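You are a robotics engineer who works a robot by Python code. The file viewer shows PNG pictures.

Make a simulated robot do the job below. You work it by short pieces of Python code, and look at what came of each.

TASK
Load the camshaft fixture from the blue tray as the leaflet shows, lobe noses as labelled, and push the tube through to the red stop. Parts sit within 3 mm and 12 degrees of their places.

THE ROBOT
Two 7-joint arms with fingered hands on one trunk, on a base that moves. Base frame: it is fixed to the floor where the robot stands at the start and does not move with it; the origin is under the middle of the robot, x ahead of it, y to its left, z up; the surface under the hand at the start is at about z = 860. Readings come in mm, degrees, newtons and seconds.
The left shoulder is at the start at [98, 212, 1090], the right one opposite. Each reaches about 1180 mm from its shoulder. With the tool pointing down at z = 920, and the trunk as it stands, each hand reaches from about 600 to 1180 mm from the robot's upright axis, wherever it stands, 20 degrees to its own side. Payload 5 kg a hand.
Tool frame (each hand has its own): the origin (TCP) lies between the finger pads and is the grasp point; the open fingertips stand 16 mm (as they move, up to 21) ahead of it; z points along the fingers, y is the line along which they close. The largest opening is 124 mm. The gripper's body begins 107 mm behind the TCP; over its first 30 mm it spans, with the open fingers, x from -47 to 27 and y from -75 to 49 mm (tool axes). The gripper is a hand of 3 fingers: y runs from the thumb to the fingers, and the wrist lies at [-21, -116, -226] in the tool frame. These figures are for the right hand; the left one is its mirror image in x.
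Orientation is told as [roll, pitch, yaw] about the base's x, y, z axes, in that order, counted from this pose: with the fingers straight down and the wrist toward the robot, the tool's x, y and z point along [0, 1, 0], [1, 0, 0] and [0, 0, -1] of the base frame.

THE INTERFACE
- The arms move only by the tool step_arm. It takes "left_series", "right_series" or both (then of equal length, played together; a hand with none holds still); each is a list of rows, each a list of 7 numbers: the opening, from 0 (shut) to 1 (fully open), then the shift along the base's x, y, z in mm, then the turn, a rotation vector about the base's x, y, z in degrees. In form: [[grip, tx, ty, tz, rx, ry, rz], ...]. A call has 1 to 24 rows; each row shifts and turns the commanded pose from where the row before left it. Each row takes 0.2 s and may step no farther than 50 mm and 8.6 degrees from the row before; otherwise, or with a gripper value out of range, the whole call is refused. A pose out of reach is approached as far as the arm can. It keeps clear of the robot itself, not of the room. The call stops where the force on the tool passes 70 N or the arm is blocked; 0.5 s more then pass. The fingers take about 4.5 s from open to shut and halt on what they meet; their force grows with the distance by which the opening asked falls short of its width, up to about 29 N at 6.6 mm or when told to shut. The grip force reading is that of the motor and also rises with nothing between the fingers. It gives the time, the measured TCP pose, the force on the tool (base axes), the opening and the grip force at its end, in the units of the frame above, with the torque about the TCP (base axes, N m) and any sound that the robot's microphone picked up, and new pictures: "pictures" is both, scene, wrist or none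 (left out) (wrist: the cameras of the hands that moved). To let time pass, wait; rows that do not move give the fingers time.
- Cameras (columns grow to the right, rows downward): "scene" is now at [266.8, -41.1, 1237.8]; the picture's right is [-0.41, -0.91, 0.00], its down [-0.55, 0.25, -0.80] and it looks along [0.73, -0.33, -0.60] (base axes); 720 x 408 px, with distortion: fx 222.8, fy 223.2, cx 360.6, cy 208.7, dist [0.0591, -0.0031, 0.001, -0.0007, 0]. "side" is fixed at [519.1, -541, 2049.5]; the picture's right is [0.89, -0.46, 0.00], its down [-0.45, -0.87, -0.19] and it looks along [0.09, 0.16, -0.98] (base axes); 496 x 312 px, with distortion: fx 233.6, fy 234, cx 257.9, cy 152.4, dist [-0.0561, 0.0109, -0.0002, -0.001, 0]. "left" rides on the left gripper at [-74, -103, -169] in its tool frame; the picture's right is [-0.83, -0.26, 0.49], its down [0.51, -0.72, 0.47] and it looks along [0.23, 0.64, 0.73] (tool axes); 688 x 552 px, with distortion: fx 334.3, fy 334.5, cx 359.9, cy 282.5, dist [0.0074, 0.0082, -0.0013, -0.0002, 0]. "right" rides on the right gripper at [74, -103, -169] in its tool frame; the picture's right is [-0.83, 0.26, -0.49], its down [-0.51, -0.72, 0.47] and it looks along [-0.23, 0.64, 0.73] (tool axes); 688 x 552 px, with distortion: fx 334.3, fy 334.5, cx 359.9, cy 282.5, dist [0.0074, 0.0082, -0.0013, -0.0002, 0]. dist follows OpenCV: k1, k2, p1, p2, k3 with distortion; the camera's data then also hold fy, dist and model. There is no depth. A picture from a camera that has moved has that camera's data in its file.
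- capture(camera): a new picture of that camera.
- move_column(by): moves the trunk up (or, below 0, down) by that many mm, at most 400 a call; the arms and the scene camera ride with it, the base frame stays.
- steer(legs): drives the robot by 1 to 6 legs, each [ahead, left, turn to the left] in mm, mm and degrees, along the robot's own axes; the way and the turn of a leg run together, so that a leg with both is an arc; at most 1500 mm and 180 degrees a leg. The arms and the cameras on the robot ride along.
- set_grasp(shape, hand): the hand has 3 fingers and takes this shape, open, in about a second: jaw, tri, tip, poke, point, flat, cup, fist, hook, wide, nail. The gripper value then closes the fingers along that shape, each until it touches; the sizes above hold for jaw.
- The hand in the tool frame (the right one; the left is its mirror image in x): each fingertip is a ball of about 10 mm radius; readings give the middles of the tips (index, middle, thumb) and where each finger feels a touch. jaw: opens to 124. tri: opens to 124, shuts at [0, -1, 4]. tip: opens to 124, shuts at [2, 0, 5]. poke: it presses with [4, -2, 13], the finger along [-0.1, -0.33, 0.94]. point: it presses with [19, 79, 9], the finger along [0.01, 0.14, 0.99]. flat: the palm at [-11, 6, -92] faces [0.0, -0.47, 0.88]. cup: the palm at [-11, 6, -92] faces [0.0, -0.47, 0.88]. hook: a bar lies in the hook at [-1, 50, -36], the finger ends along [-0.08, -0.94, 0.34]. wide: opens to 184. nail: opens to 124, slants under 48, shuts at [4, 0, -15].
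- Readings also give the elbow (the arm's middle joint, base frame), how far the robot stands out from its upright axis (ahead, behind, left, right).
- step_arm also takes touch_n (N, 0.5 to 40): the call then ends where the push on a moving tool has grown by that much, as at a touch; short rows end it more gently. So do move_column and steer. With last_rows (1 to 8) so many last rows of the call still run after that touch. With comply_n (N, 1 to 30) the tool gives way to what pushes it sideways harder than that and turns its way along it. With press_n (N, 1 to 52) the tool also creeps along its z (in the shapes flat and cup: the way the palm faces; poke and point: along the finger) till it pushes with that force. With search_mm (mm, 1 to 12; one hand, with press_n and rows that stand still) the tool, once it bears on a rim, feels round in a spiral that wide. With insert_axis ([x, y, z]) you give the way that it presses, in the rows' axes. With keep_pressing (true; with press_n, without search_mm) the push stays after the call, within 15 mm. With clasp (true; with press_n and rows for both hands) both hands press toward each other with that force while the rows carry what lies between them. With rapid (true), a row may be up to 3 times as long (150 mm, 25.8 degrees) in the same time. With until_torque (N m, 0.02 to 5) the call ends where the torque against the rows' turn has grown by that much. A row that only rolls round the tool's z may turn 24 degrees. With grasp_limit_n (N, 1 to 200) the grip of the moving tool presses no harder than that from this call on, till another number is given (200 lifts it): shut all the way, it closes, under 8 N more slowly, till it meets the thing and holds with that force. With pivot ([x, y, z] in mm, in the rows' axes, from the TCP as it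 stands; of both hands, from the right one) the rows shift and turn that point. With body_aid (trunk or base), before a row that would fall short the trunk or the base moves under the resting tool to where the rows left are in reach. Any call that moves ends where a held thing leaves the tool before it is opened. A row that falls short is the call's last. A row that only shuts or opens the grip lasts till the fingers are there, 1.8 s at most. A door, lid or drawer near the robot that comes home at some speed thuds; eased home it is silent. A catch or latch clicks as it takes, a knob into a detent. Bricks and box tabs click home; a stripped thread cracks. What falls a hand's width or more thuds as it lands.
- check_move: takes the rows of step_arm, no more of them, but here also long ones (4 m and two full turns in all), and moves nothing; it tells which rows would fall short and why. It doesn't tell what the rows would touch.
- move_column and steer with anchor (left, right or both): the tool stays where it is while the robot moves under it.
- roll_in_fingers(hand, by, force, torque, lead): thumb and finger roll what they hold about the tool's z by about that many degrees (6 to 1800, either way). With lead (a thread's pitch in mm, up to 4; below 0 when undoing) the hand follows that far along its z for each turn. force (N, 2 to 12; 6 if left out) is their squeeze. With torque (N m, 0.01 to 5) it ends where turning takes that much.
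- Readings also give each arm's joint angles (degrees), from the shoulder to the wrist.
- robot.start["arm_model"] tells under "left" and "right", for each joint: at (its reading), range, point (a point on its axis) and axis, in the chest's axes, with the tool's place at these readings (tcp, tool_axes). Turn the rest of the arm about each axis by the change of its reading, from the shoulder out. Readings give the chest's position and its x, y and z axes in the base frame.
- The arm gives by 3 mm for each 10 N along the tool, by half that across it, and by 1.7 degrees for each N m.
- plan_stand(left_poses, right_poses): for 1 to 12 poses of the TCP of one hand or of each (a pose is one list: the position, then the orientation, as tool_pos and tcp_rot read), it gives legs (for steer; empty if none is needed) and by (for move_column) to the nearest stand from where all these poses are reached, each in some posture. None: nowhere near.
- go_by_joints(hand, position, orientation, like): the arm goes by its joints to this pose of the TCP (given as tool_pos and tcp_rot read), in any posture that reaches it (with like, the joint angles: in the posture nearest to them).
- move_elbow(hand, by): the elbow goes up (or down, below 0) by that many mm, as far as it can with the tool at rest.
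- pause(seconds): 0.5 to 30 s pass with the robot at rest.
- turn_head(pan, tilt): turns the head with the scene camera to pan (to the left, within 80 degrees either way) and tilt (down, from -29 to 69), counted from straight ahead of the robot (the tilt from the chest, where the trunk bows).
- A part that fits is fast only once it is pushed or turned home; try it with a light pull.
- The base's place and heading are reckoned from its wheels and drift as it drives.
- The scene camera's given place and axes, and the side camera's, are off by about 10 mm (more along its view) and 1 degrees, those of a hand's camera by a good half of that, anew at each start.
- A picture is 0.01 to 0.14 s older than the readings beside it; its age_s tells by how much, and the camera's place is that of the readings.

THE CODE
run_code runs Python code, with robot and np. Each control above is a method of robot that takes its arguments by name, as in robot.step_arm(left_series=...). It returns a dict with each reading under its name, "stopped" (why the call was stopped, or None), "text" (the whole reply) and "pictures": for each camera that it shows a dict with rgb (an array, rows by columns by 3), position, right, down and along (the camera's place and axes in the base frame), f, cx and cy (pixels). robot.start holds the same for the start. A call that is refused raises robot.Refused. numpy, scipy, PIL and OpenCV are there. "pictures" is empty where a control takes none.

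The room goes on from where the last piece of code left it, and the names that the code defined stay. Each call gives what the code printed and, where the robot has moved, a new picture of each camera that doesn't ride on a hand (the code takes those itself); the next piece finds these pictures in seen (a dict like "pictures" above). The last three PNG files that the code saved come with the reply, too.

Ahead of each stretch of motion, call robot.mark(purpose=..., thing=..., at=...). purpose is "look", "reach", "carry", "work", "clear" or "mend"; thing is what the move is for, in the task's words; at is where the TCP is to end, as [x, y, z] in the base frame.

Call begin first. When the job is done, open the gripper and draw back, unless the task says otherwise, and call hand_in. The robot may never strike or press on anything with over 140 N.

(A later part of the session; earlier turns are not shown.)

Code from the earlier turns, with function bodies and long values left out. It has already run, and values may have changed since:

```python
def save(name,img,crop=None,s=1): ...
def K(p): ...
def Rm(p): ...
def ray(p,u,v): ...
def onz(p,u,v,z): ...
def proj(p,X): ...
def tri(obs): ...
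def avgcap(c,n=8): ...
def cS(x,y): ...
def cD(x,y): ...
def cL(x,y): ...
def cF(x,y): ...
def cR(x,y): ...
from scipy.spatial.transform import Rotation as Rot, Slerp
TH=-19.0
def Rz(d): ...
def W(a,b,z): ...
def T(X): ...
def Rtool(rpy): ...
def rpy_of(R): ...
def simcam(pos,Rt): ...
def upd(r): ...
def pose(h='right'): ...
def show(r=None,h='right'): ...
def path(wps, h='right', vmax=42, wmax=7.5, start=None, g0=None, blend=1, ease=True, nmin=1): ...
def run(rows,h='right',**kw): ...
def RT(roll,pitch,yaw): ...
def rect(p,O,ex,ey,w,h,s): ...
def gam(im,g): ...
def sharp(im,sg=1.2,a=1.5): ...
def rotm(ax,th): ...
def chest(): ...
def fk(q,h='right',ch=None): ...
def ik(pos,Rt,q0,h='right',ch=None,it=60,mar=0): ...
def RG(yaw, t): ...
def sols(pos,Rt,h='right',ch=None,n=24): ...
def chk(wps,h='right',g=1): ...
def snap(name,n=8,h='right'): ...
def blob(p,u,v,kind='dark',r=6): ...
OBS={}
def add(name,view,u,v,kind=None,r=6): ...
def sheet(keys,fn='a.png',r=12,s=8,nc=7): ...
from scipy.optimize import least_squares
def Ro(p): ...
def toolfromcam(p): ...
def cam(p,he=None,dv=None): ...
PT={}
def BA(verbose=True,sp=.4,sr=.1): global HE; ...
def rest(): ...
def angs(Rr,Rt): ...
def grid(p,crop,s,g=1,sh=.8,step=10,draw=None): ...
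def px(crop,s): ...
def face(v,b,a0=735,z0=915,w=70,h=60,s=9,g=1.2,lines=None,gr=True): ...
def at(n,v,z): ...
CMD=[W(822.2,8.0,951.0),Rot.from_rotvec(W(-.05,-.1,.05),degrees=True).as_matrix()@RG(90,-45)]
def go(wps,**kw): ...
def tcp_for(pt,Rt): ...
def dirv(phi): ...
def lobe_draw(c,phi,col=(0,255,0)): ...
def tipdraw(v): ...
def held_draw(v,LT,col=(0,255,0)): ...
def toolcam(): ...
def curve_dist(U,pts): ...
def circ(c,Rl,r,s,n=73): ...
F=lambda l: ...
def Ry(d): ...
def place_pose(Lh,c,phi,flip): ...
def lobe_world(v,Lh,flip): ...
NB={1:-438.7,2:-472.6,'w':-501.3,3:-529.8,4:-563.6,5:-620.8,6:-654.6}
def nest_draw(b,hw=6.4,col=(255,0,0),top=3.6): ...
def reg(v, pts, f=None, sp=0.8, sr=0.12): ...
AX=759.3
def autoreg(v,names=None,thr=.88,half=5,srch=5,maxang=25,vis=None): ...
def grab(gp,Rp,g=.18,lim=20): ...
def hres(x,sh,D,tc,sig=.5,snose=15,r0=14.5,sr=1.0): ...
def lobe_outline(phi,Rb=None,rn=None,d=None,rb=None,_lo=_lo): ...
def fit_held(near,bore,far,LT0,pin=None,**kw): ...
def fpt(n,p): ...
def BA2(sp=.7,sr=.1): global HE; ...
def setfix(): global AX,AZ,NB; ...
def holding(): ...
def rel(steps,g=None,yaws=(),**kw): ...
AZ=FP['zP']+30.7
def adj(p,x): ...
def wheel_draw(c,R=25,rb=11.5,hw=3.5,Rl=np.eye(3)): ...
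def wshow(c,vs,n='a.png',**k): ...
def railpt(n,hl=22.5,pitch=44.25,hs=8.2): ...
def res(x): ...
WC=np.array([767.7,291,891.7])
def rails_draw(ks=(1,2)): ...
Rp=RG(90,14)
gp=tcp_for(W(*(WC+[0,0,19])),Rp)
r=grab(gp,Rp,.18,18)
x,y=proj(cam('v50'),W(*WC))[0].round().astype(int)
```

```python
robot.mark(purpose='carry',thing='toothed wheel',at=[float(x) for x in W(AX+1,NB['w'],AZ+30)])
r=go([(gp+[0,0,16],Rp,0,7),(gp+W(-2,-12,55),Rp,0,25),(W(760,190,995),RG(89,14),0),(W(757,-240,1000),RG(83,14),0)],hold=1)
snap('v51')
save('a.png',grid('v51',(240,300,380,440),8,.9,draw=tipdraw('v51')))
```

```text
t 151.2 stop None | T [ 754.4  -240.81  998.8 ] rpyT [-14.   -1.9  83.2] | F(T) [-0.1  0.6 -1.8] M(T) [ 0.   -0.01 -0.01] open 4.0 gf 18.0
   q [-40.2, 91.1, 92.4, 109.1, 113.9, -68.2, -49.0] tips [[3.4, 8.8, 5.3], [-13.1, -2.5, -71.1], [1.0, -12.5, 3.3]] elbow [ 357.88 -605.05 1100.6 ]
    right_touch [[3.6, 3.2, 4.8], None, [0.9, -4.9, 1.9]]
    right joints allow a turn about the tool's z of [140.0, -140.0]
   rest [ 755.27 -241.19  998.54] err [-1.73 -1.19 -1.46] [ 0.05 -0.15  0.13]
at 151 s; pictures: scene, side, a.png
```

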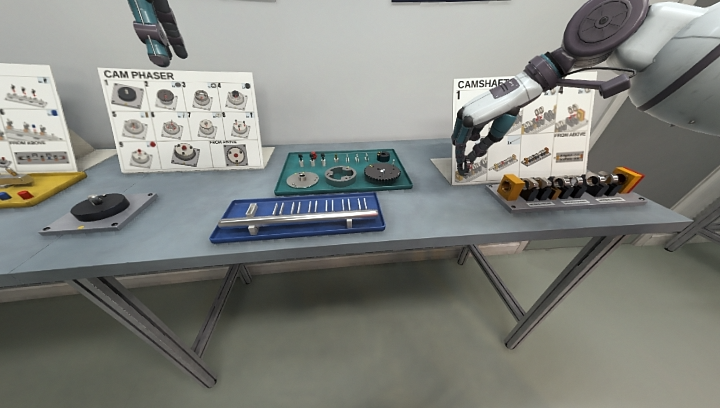

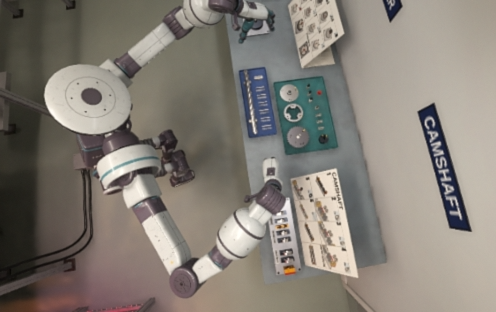

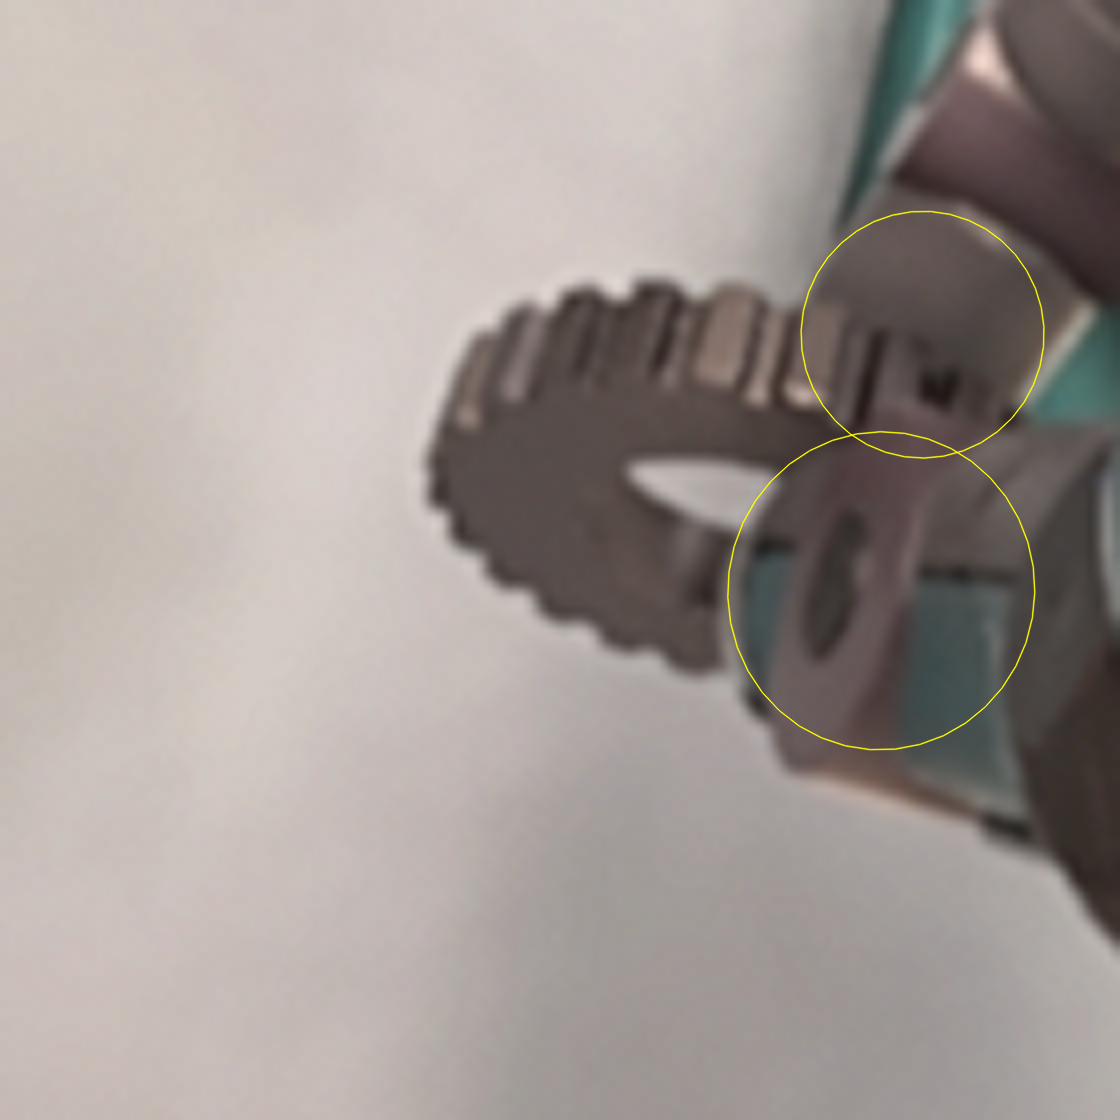

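```python
f=px((240,300),8)
nearO=F([(428,468),(432,500),(455,543),(500,583),(555,617),(615,647),(690,671),(468,428),(513,398),(572,380),(640,376),(715,385),(810,400)])
farO=F([(480,335),(525,305),(585,287),(655,279),(735,286),(820,305)])
nearB=F([(640,463),(690,457),(740,460),(775,467)]); farB=F([(640,487),(680,513),(730,528)])
c50=cam('v50'); L0=(c50['tR'].T@(W(*WC)-c50['tp']),c50['tR'].T@Rz(TH)); print(L0)
def fit_wheel(sets,L0,pin,sh0=(24.2,12.2,3.6),ssh=(.3,.4,.3),sy=.5):
    tc=toolcam()
    def res(x,full=False):
        c=L0[0]+x[:3]; Rl=Rot.from_rotvec([x[3],0,x[4]],degrees=True).as_matrix()@L0[1]; Rw,rb,hw=x[5:8]; r=[]
        for pts,(rr,s) in zip(sets,((Rw,-hw),(Rw,hw),(rb,-hw),(rb,hw))):
            if len(pts): r.append(curve_dist(proj(tc,circ(c,Rl,rr,s,145)),np.array(pts))/.4)
        pl=Rl.T@(pin-c); r.append([pl[1]/sy]); r.append((x[5:8]-sh0)/ssh)
        return (c,Rl,pl) if full else np.concatenate(r)
    s=least_squares(res,np.r_[np.zeros(5),sh0],loss='soft_l1'); c,Rl,pl=res(s.x,True)
    print('centre',c,'axis',Rl[:,1],'shape',s.x[5:],'sd',np.sqrt(np.diag(np.linalg.inv(s.jac.T@s.jac))),'rms',np.sqrt((s.fun**2).mean())*.4,'pin',pl,np.hypot(pl[0],pl[2])); return (c,Rl),s.x[5:]
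pin=np.array([2.3,-1.0,4.2])
LW,WS=fit_wheel((nearO,farO,nearB,farB),L0,pin)
fit_wheel((nearO,farO,nearB,farB),L0,pin,sy=5)
def wheld(v,L=None):
    L=L or LW; c=cam(v); Rw,rb,hw=WS
    return [(circ(L[0],L[1],r,s)@c['tR'].T+c['tp'],col) for r,s,col in((Rw,-hw,(0,255,0)),(Rw,hw,(0,200,255)),(rb,-hw,(0,255,0)),(rb,hw,(0,200,255)))]
save('a.png',grid('v51',(280,320,380,400),12,.9,draw=wheld('v51')))
lobe_world('v51',LW,False)
```

```text
(array([ 7.25, -0.26, 21.69]), array([[-0.97, -0.  , -0.24],
       [-0.  ,  1.  ,  0.  ],
       [ 0.24,  0.  , -0.97]]))
centre [ 6.9  -2.47 20.5 ] axis [0.11 0.99 0.05] shape [24.16 13.16  3.94] sd [0.39 0.47 0.98 0.43 0.62 0.29 0.37 0.1 ] rms 0.3796263631181748 pin [ 0.62  0.08 16.99] 16.99718049657815
centre [ 8.02 -5.02 15.38] axis [0.11 0.99 0.04] shape [24.08 13.25  3.83] sd [1.33 2.91 5.86 0.82 0.6  0.33 0.38 0.16] rms 0.38054407697156034 pin [ 3.2   2.88 12.46] 12.865181630825747
lobe centre [ 753.35 -242.79  976.91] axis [ 0.02  1.   -0.05] yaw,tilt [-1.36 -2.79] phi 0.01914509518119331
at 151 s; pictures: a.png
```

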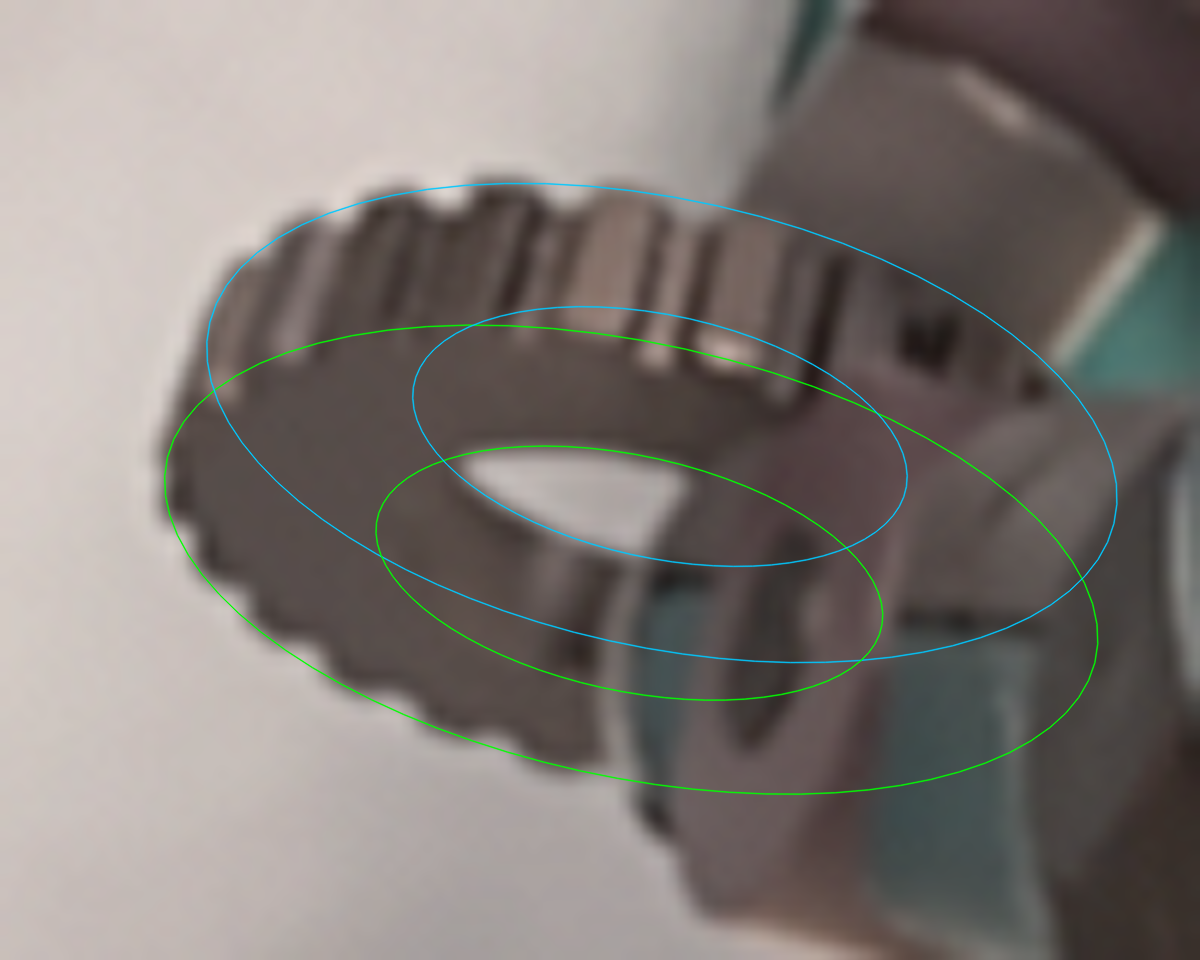

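```python
LW,WS=fit_wheel((nearO,farO,nearB,farB),L0,np.array([2.3,-.8,4.2]),sh0=(24.2,13,3.8))
hp,hR=place_pose(LW,(AX,NB['w'],AZ+23.5),0,False); print(T(hp),rpy_of(Rz(-TH)@hR))
wps=[(hp+W(0,45,45),hR,0),(hp+W(0,3,24),hR,0,25),(hp,hR,0,12)]
print(chk(wps,g=0)['text'][:200])
robot.mark(purpose='carry',thing='toothed wheel',at=[float(x) for x in hp-[0,0,16.5]])
r=go(wps,hold=1)
snap('v52'); autoreg('v52'); lobe_world('v52',LW,False)
def wnest(hw=4.05):
    b=NB['w']; return [(np.array([[AX-23.7,b-hw,901.4],[AX+23.7,b-hw,901.4],[AX+23.7,b+hw,901.4],[AX-23.7,b+hw,901.4],[AX-23.7,b-hw,901.4]])@Rz(TH).T,(255,0,0)),(np.array([[AX-30.7,b-7.5,901.4],[AX+30.7,b-7.5,901.4],[AX+30.7,b+7.5,901.4],[AX-30.7,b+7.5,901.4],[AX-30.7,b-7.5,901.4]])@Rz(TH).T,(255,0,0))]
save('a.png',grid('v52',(240,310,360,420),10,.8,draw=wheld('v52')+wnest()))
save('b.png',grid('v52',(240,310,360,420),10,.8))
```

```text
centre [ 6.76 -2.26 20.88] axis [0.11 0.99 0.05] shape [24.21 13.29  3.98] sd [0.38 0.47 0.98 0.4  0.61 0.27 0.31 0.1 ] rms 0.325908656426644 pin [ 0.39  0.08 17.33] 17.330880141396236
[ 760.6  -501.14  951.55] [-13.7   -4.47  84.7 ]
every row is in reach
right fingertips at the last pose, as now bent (base frame): [[560.0, -712.0, 948.0], [550.0, -727.0, 1025.0], [552.0, -733.0, 949.0]]
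t 153.7 stop None | T [ 758.99 -500.78  952.  ] rpyT [-13.9  -4.6  84.8] | F(T) [-0.38 -0.13 -0.3 ] M(T) [-0.01 -0.    0.  ] open 5.3 gf 18.2
   q [-43.2, 80.7, 90.7, 85.7, 126.1, -80.7, -83.1] tips [[3.4, 8.8, 5.3], [-13.1, -2.5, -71.1], [-0.4, -12.6, 2.5]] elbow [ 277.65 -633.73 1082.  ]
    right_touch [[1.8, 2.9, 3.8], None, [1.1, -4.7, 2.7]]
    right joints allow a turn about the tool's z of [190.0, -60.0]
   rest [ 759.54 -499.94  952.82] err [-1.07  1.2   1.27] [ 0.   -0.18  0.21]
v52 shift T [ 0.64  0.3  -0.4 ] [-0.01 -0.06 -0.01] rms 1.29 ['bLf', 'n4bFR', 'n4bNR', 'wiNL'] tcp [ 760.18 -499.64  952.42]
   marks 3
v52 shift T [ 0.32  0.25 -0.22] [ 0.01 -0.01 -0.  ] rms 0.33 [] tcp [ 759.86 -499.7   952.6 ]
lobe centre [ 758.27 -500.09  930.6 ] axis [-0.  1.  0.] yaw,tilt [0.21 0.01] phi 0.19019817951719495
at 154 s; pictures: scene, side, a.png, b.png
```

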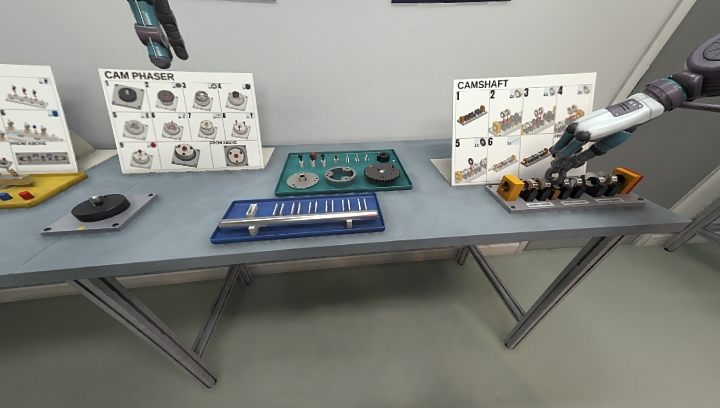

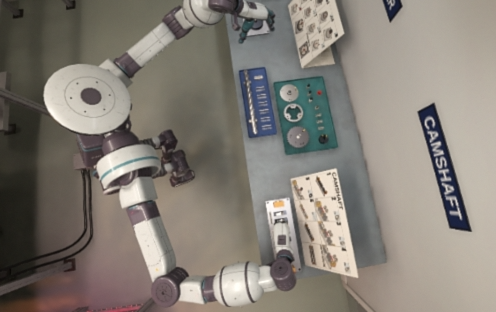

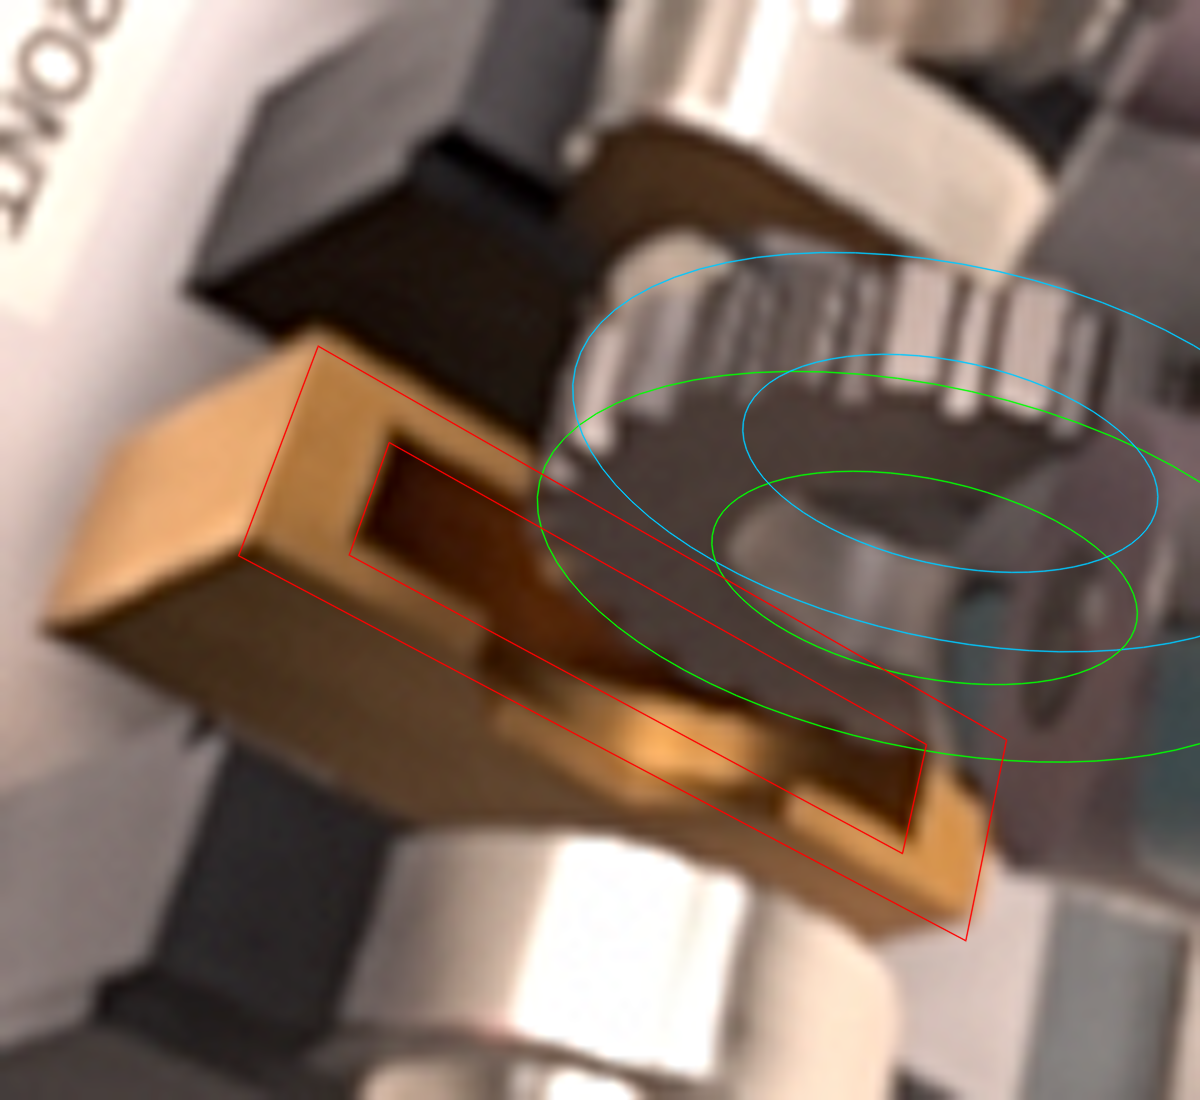

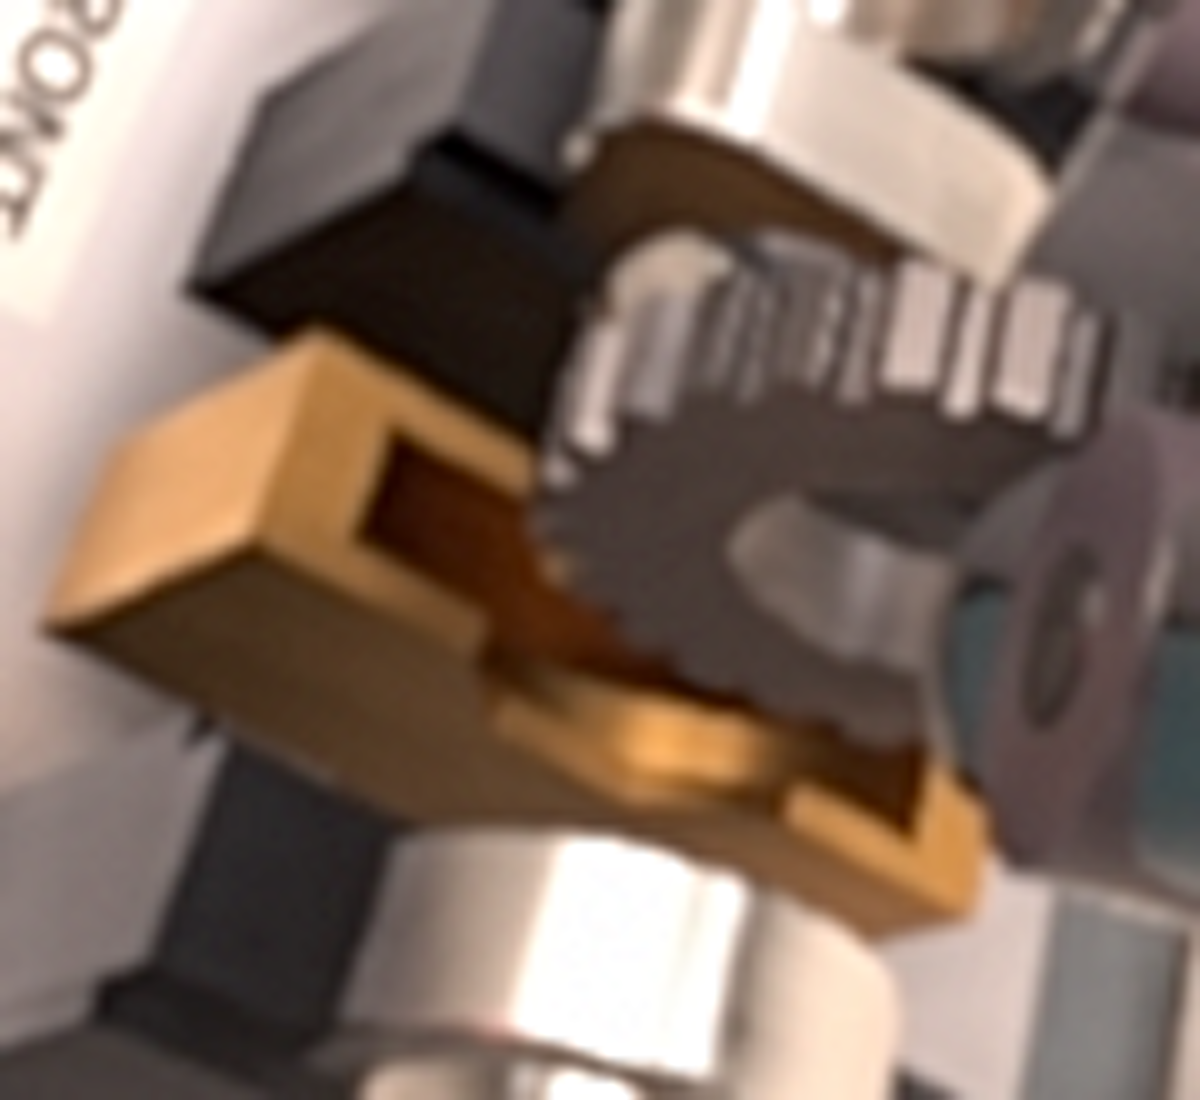

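```python
f=px((240,310),10)
for k in [k for k in OBS if k[1]=='v52']: print(k); del OBS[k]
reg('v52',{'wNL':(318,332),'wNR':(252,546),'wiNL':(396,428),'wiNR':(355,540),'wFR':(968,918),'wiFR':(910,836),'wbNR':(42,626),'n2bNR':(185,288)},f)
nearO=F([(531,505),(545,545),(585,600),(630,648),(695,690),(775,722),(875,748),(590,448),(645,413),(912,384),(1020,411)])
farO=F([(608,322),(675,293),(925,267),(1040,285)])
nearB=F([(727,550),(750,600),(800,640),(870,666),(760,510),(800,494)]); farB=F([(820,518),(870,540),(930,553)])
LW2,WS2=fit_wheel((nearO,farO,nearB,farB),LW,np.array([2.0,-.9,3.9]),sh0=(24.2,12.2,3.8),ssh=(.3,1,.3))
lobe_world('v52',LW,False); lobe_world('v52',LW2,False)
WS=WS2
save('a.png',grid('v52',(240,310,360,420),10,.8,draw=wheld('v52',LW2)+wnest()))
save('b.png',grid('v52',(0,0,688,552),2,.8,draw=[(W(*PT[n])[None],(255,0,0)) for n in PT if PT[n][1]<-100 and PT[n][1]>-600]))
```

```text
('NL', 'v52')
('n3bNR', 'v52')
('wiNR', 'v52')
v52 shift T [ 0.03 -1.07  0.11] [-0.01  0.02 -0.04] rms 0.44 [] tcp [ 759.56 -501.01  952.93]
centre [ 6.57 -2.58 20.63] axis [0.14 0.99 0.06] shape [24.08 12.43  4.11] sd [0.42 0.48 0.99 0.47 0.76 0.31 0.33 0.1 ] rms 0.3861795205961136 pin [ 0.52 -0.05 17.42] 17.42273229996377
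lobe centre [ 757.96 -501.42  930.92] axis [-0.  1. -0.] yaw,tilt [ 0.17 -0.01] phi 0.16194844782663273
lobe centre [ 758.05 -501.76  931.19] axis [-0.03  1.   -0.02] yaw,tilt [ 1.8  -1.02] phi 0.21460477664198765
at 154 s; pictures: a.png, b.png
```

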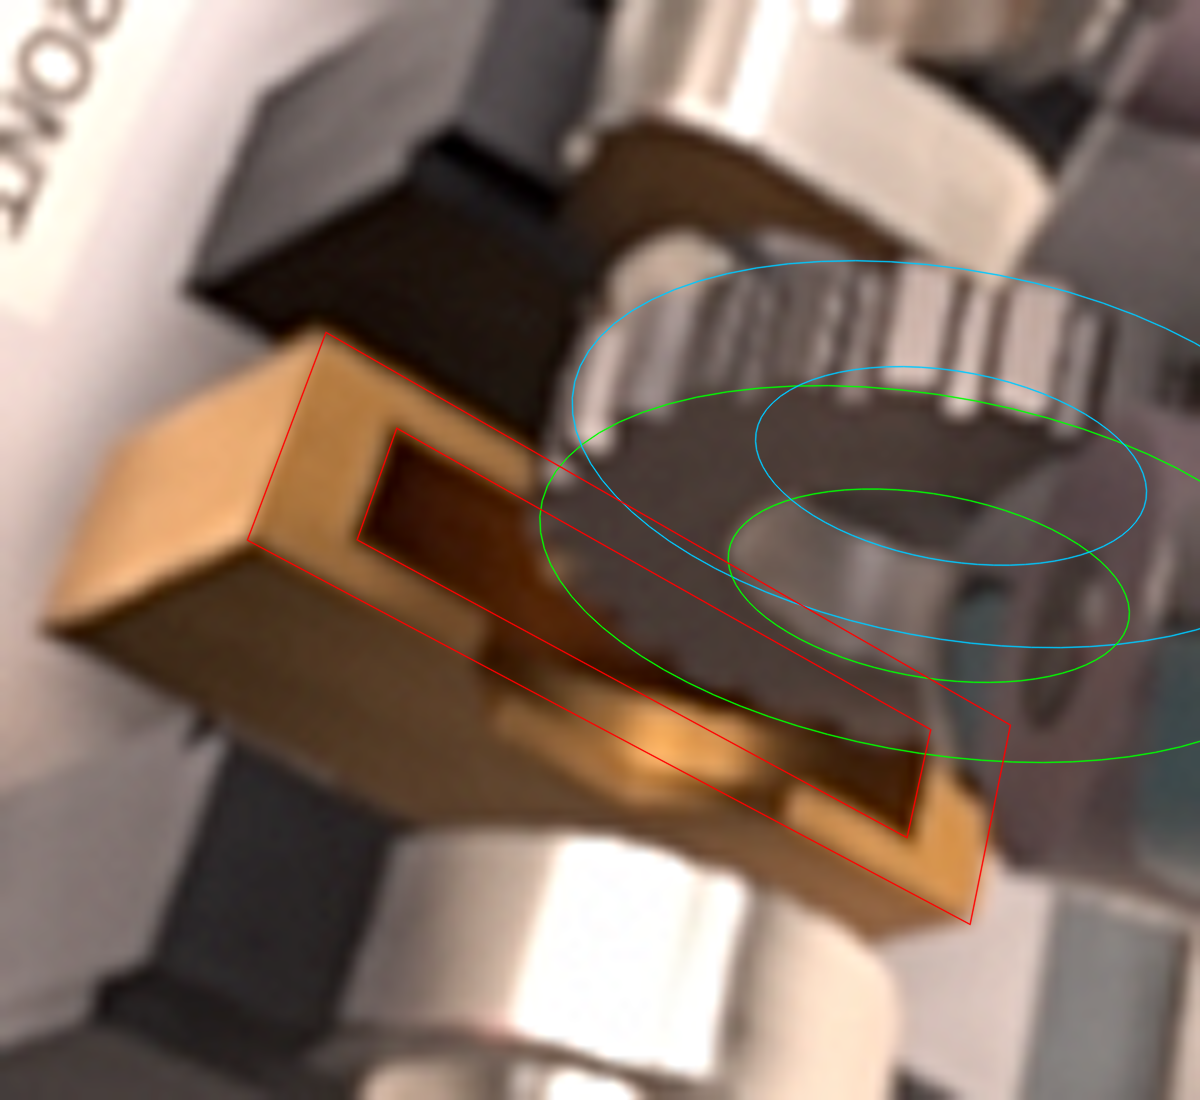

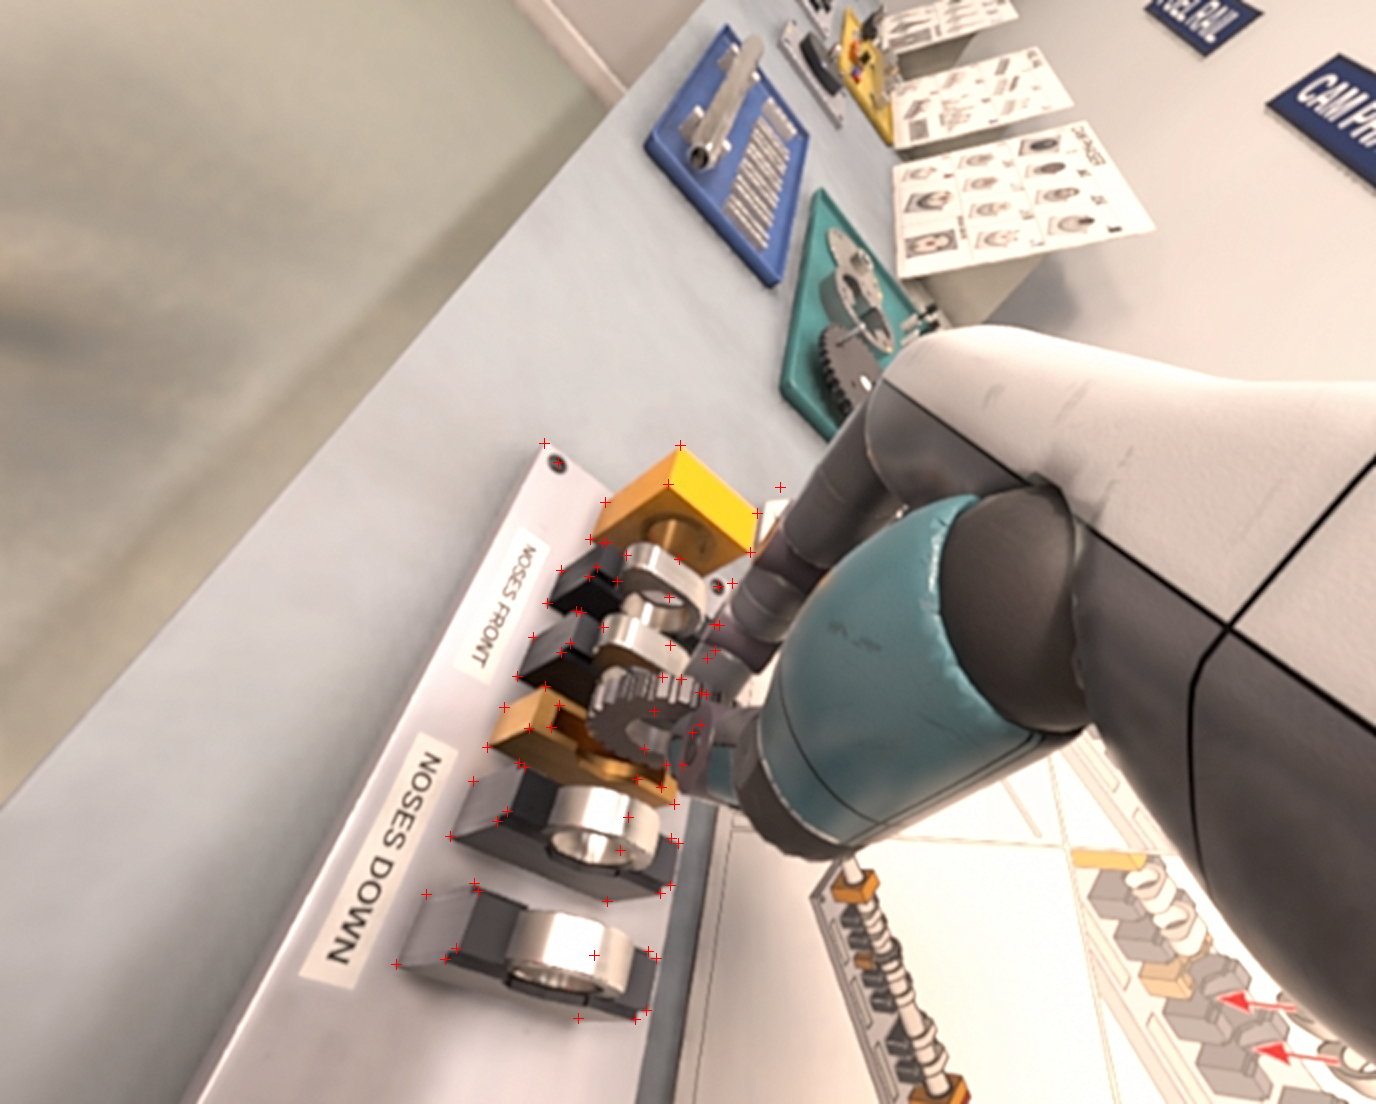

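```python
CMD[0],CMD[1]=cam('v52')['tp'],cam('v52')['tR']
r=rel([(.5,0,-3),(.4,0,-2.5)]+[(0,0,-1.33)]*9,yaws=(-.5,-.5),touch_n=3)
snap('v53'); autoreg('v53',names=[n for n in PT if PT[n][1]<-300]); lobe_world('v53',LW2,False)
save('a.png',grid('v53',(240,310,360,420),10,.8,draw=wheld('v53',LW2)+wnest()))
save('b.png',grid('v53',(220,300,400,460),7,.8))
```

```text
t 156.3 stop None | T [ 760.8  -502.06  934.8 ] rpyT [-13.9  -4.6  83.9] | F(T) [ 0.25  0.51 -1.9 ] M(T) [ 0.02 -0.03  0.  ] open 4.9 gf 17.8
   q [-43.4, 80.3, 88.7, 86.1, 126.3, -78.6, -83.7] tips [[2.8, 10.5, 4.7], [-13.1, -2.5, -71.1], [-0.2, -11.5, 2.3]] elbow [ 273.74 -635.29 1079.  ]
    right_touch [[2.5, 3.7, 5.6], None, [0.9, -4.2, 2.7]]
    right joints allow a turn about the tool's z of [190.0, -70.0]
   rest [ 760.31 -502.58  935.7 ] cmd [ 760.46 -501.01  935.46]
v53 shift T [ 1.21  1.2  -0.19] [ 0.   -0.02  0.08] rms 2.81 ['n4tFR', 'n3bNR', 'n4bFR', 'n4bNR', 'wNR', 'wbNR'] tcp [ 761.52 -501.38  935.51]
   marks 4
v53 shift T [0.85 0.62 0.5 ] [-0.02  0.02 -0.  ] rms 0.42 [] tcp [ 761.17 -501.96  936.2 ]
lobe centre [ 759.65 -502.69  914.46] axis [-0.02  1.   -0.02] yaw,tilt [ 0.94 -1.03] phi 0.20354362085521688
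at 156 s; pictures: scene, side, a.png, b.png
```

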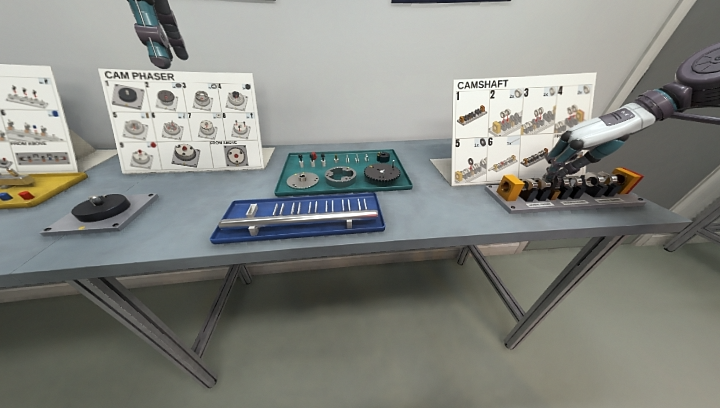

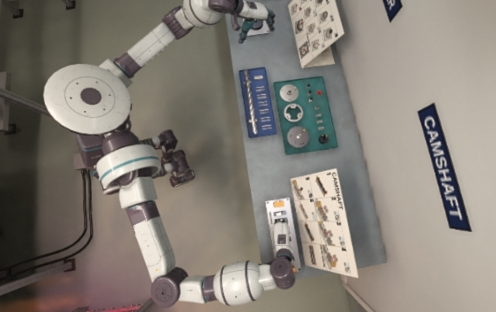

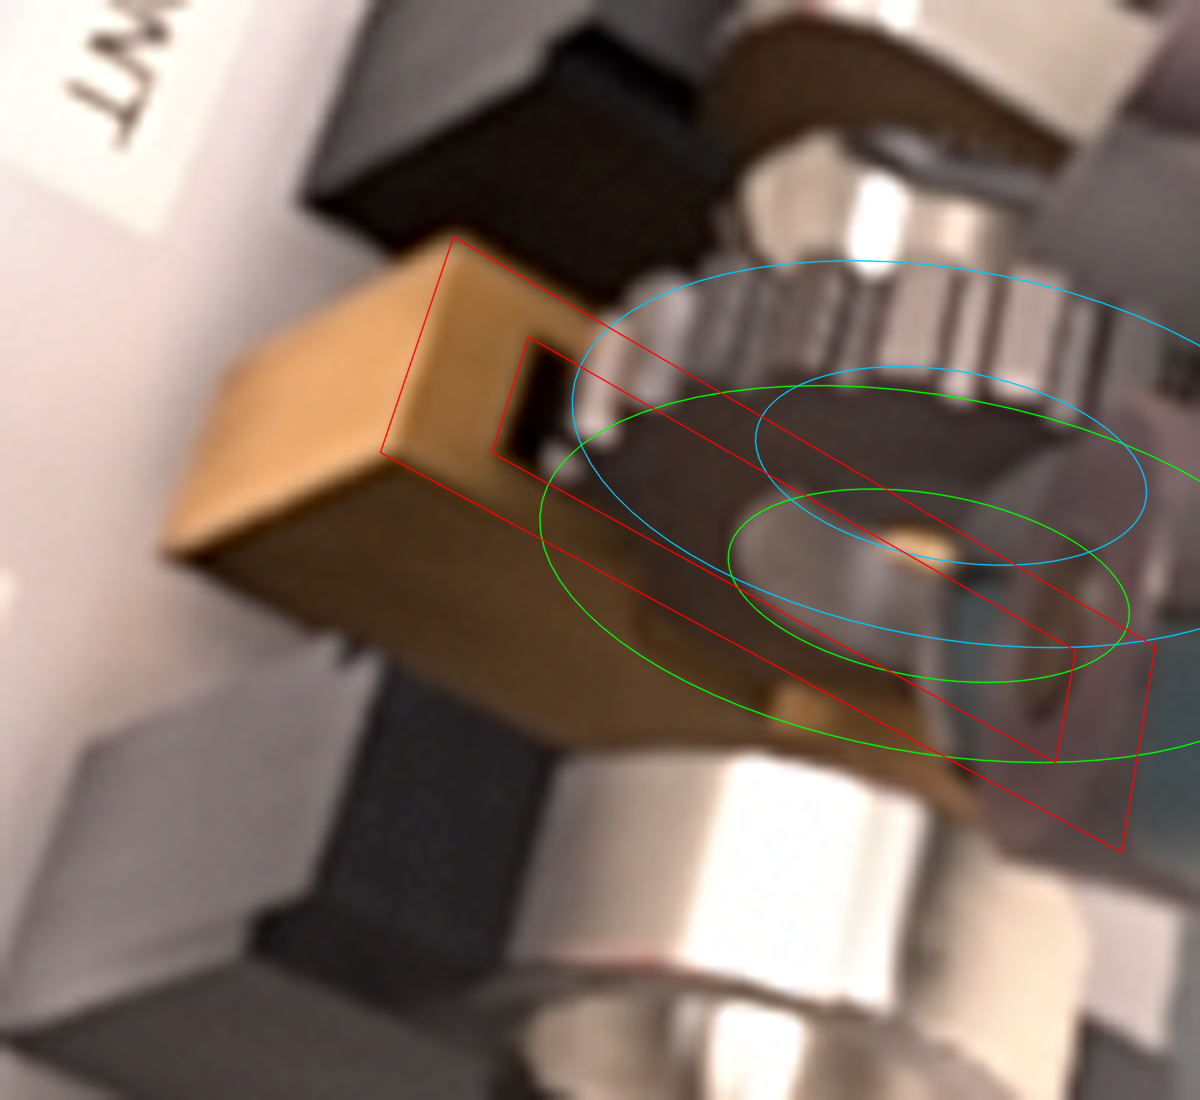

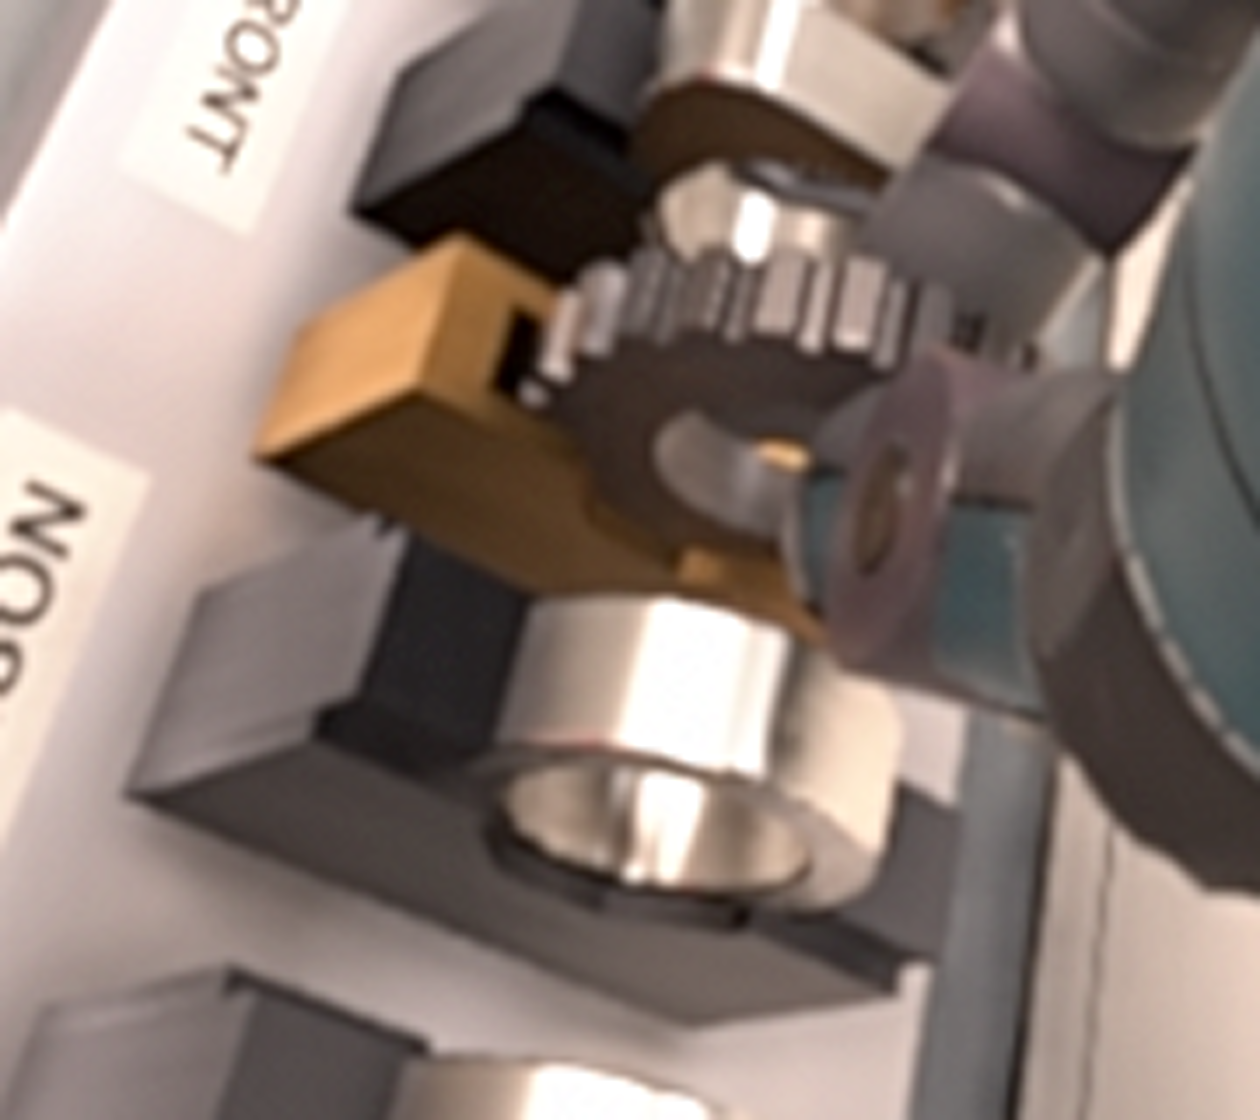

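```python
robot.mark(purpose='clear',thing='toothed wheel',at=[float(x) for x in CMD[0]+[0,0,42]])
r=rel([(-.3,.8,-1.5,0),(0,0,0,.085),(0,0,0,.085)])
snap('v54')
save('a.png',grid('v54',(220,300,400,460),7,.8))
print(r.get('right_touch'), r.get('sound'))
```

```text
t 157.7 stop None | T [ 760.19 -501.21  933.4 ] rpyT [-13.9  -4.6  83.9] | F(T) [ 0.64 -0.31  0.7 ] M(T) [-0.02 -0.01  0.01] open 11.2 gf 0.0
   q [-43.4, 80.3, 88.6, 86.2, 126.2, -78.4, -83.7] tips [[3.5, 12.1, 5.1], [-13.1, -2.5, -71.1], [-0.1, -14.4, 3.3]] elbow [ 273.74 -635.29 1079.  ]
    left_mean force [-0.11, -0.21, 0.23]
    right_mean force [0.21, 0.27, -0.12]
    right_touch [None, None, [3.3, -15.4, 5.5]]
    right joints allow a turn about the tool's z of [190.0, -70.0]
   rest [ 760.36 -501.52  934.02] cmd [ 760.16 -500.21  933.96]
[None, None, [3.3, -15.4, 5.5]] None
at 158 s; pictures: scene, side, a.png
```

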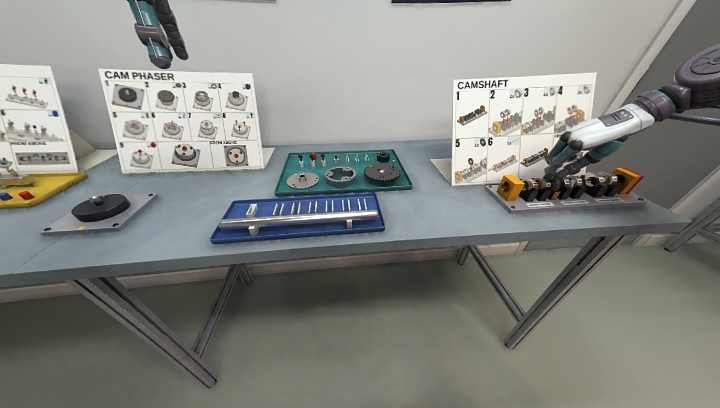

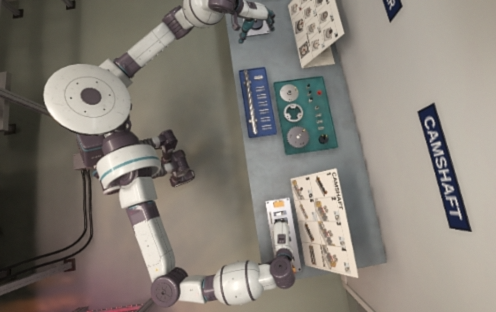

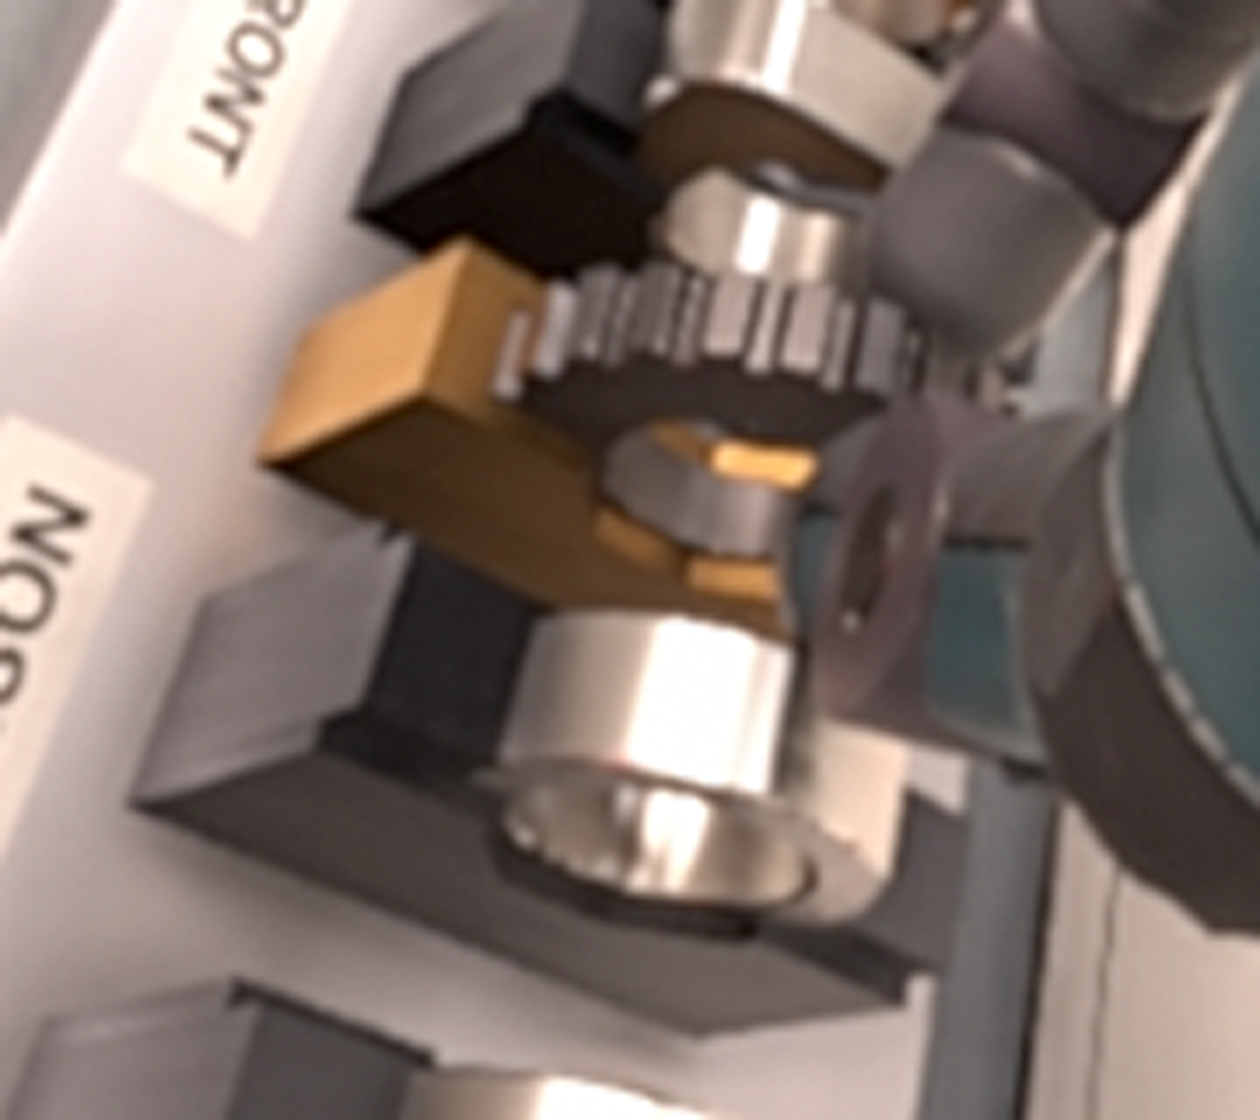

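```python
f=px((220,300),7)
reg('v54',{'wNL':(468,237),'wNR':(424,398),'wbNR':(258,462),'n2bNR':(355,215),'n3bNR':(130,802),'n3cNR':(322,748),'n3cFR':(905,1003)},f)
WSEAT=(AX,NB['w'],AZ)
save('a.png',grid('v54',(250,300,390,450),8,.7,draw=wheel_draw(WSEAT,24.2,12.3,4)+lobe_draw(np.array([AX,NB[3],AZ]),0,(0,160,255))))
TB=dict(a=703,z=889,r=11,b0=-27,b1=340)
def tube_draw(c,a0,z0,a1,z1,r,b0,b1,col=(255,0,0)):
    P0,P1=W(a0,b0,z0),W(a1,b1,z1); u=(P1-P0)/np.linalg.norm(P1-P0); d=P0-c['position']; d-=u*(d@u); D=np.linalg.norm(d); d/=D; n=np.cross(u,d); s=r/D; out=[]
    t=np.linspace(0,1,40)[:,None]
    for sg in(1,-1):
        X=P0+(P1-P0)*t+r*(sg*n*np.sqrt(1-s*s)-d*s); e=X-c['position']; ok=(e@c['along'])/np.linalg.norm(e,axis=1)>.5
        if ok.sum()>1: out.append((X[ok],col))
    a=np.linspace(0,2*np.pi,40)[:,None]
    for P in(P0,P1):
        e=P-c['position']
        if e@c['along']/np.linalg.norm(e)>.5: out.append((P+r*(np.cos(a)*n+np.sin(a)*d),col))
    return out
ims=[grid(v,(0,0,688,552),1,.8,draw=tube_draw(cam(v),703,889,703,889,11,-27,340)) for v in('v3','v4','v5','v15','v22','v30')]
save('b.png',np.vstack([np.hstack(ims[:3]),np.hstack(ims[3:])]))
ims=[grid(v,(0,0,688,552),1,.8,draw=tube_draw(cam(v),703,889,703,889,11,-27,340)) for v in('v25','v38','v45','v43','v49','v51')]
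save('c.png',np.vstack([np.hstack(ims[:3]),np.hstack(ims[3:])]))
```

```text
v54 shift T [0.23 0.71 0.21] [-0.03 -0.03  0.02] rms 0.55 ['wbNR'] tcp [ 760.59 -500.81  934.24]
at 158 s; pictures: a.png
```

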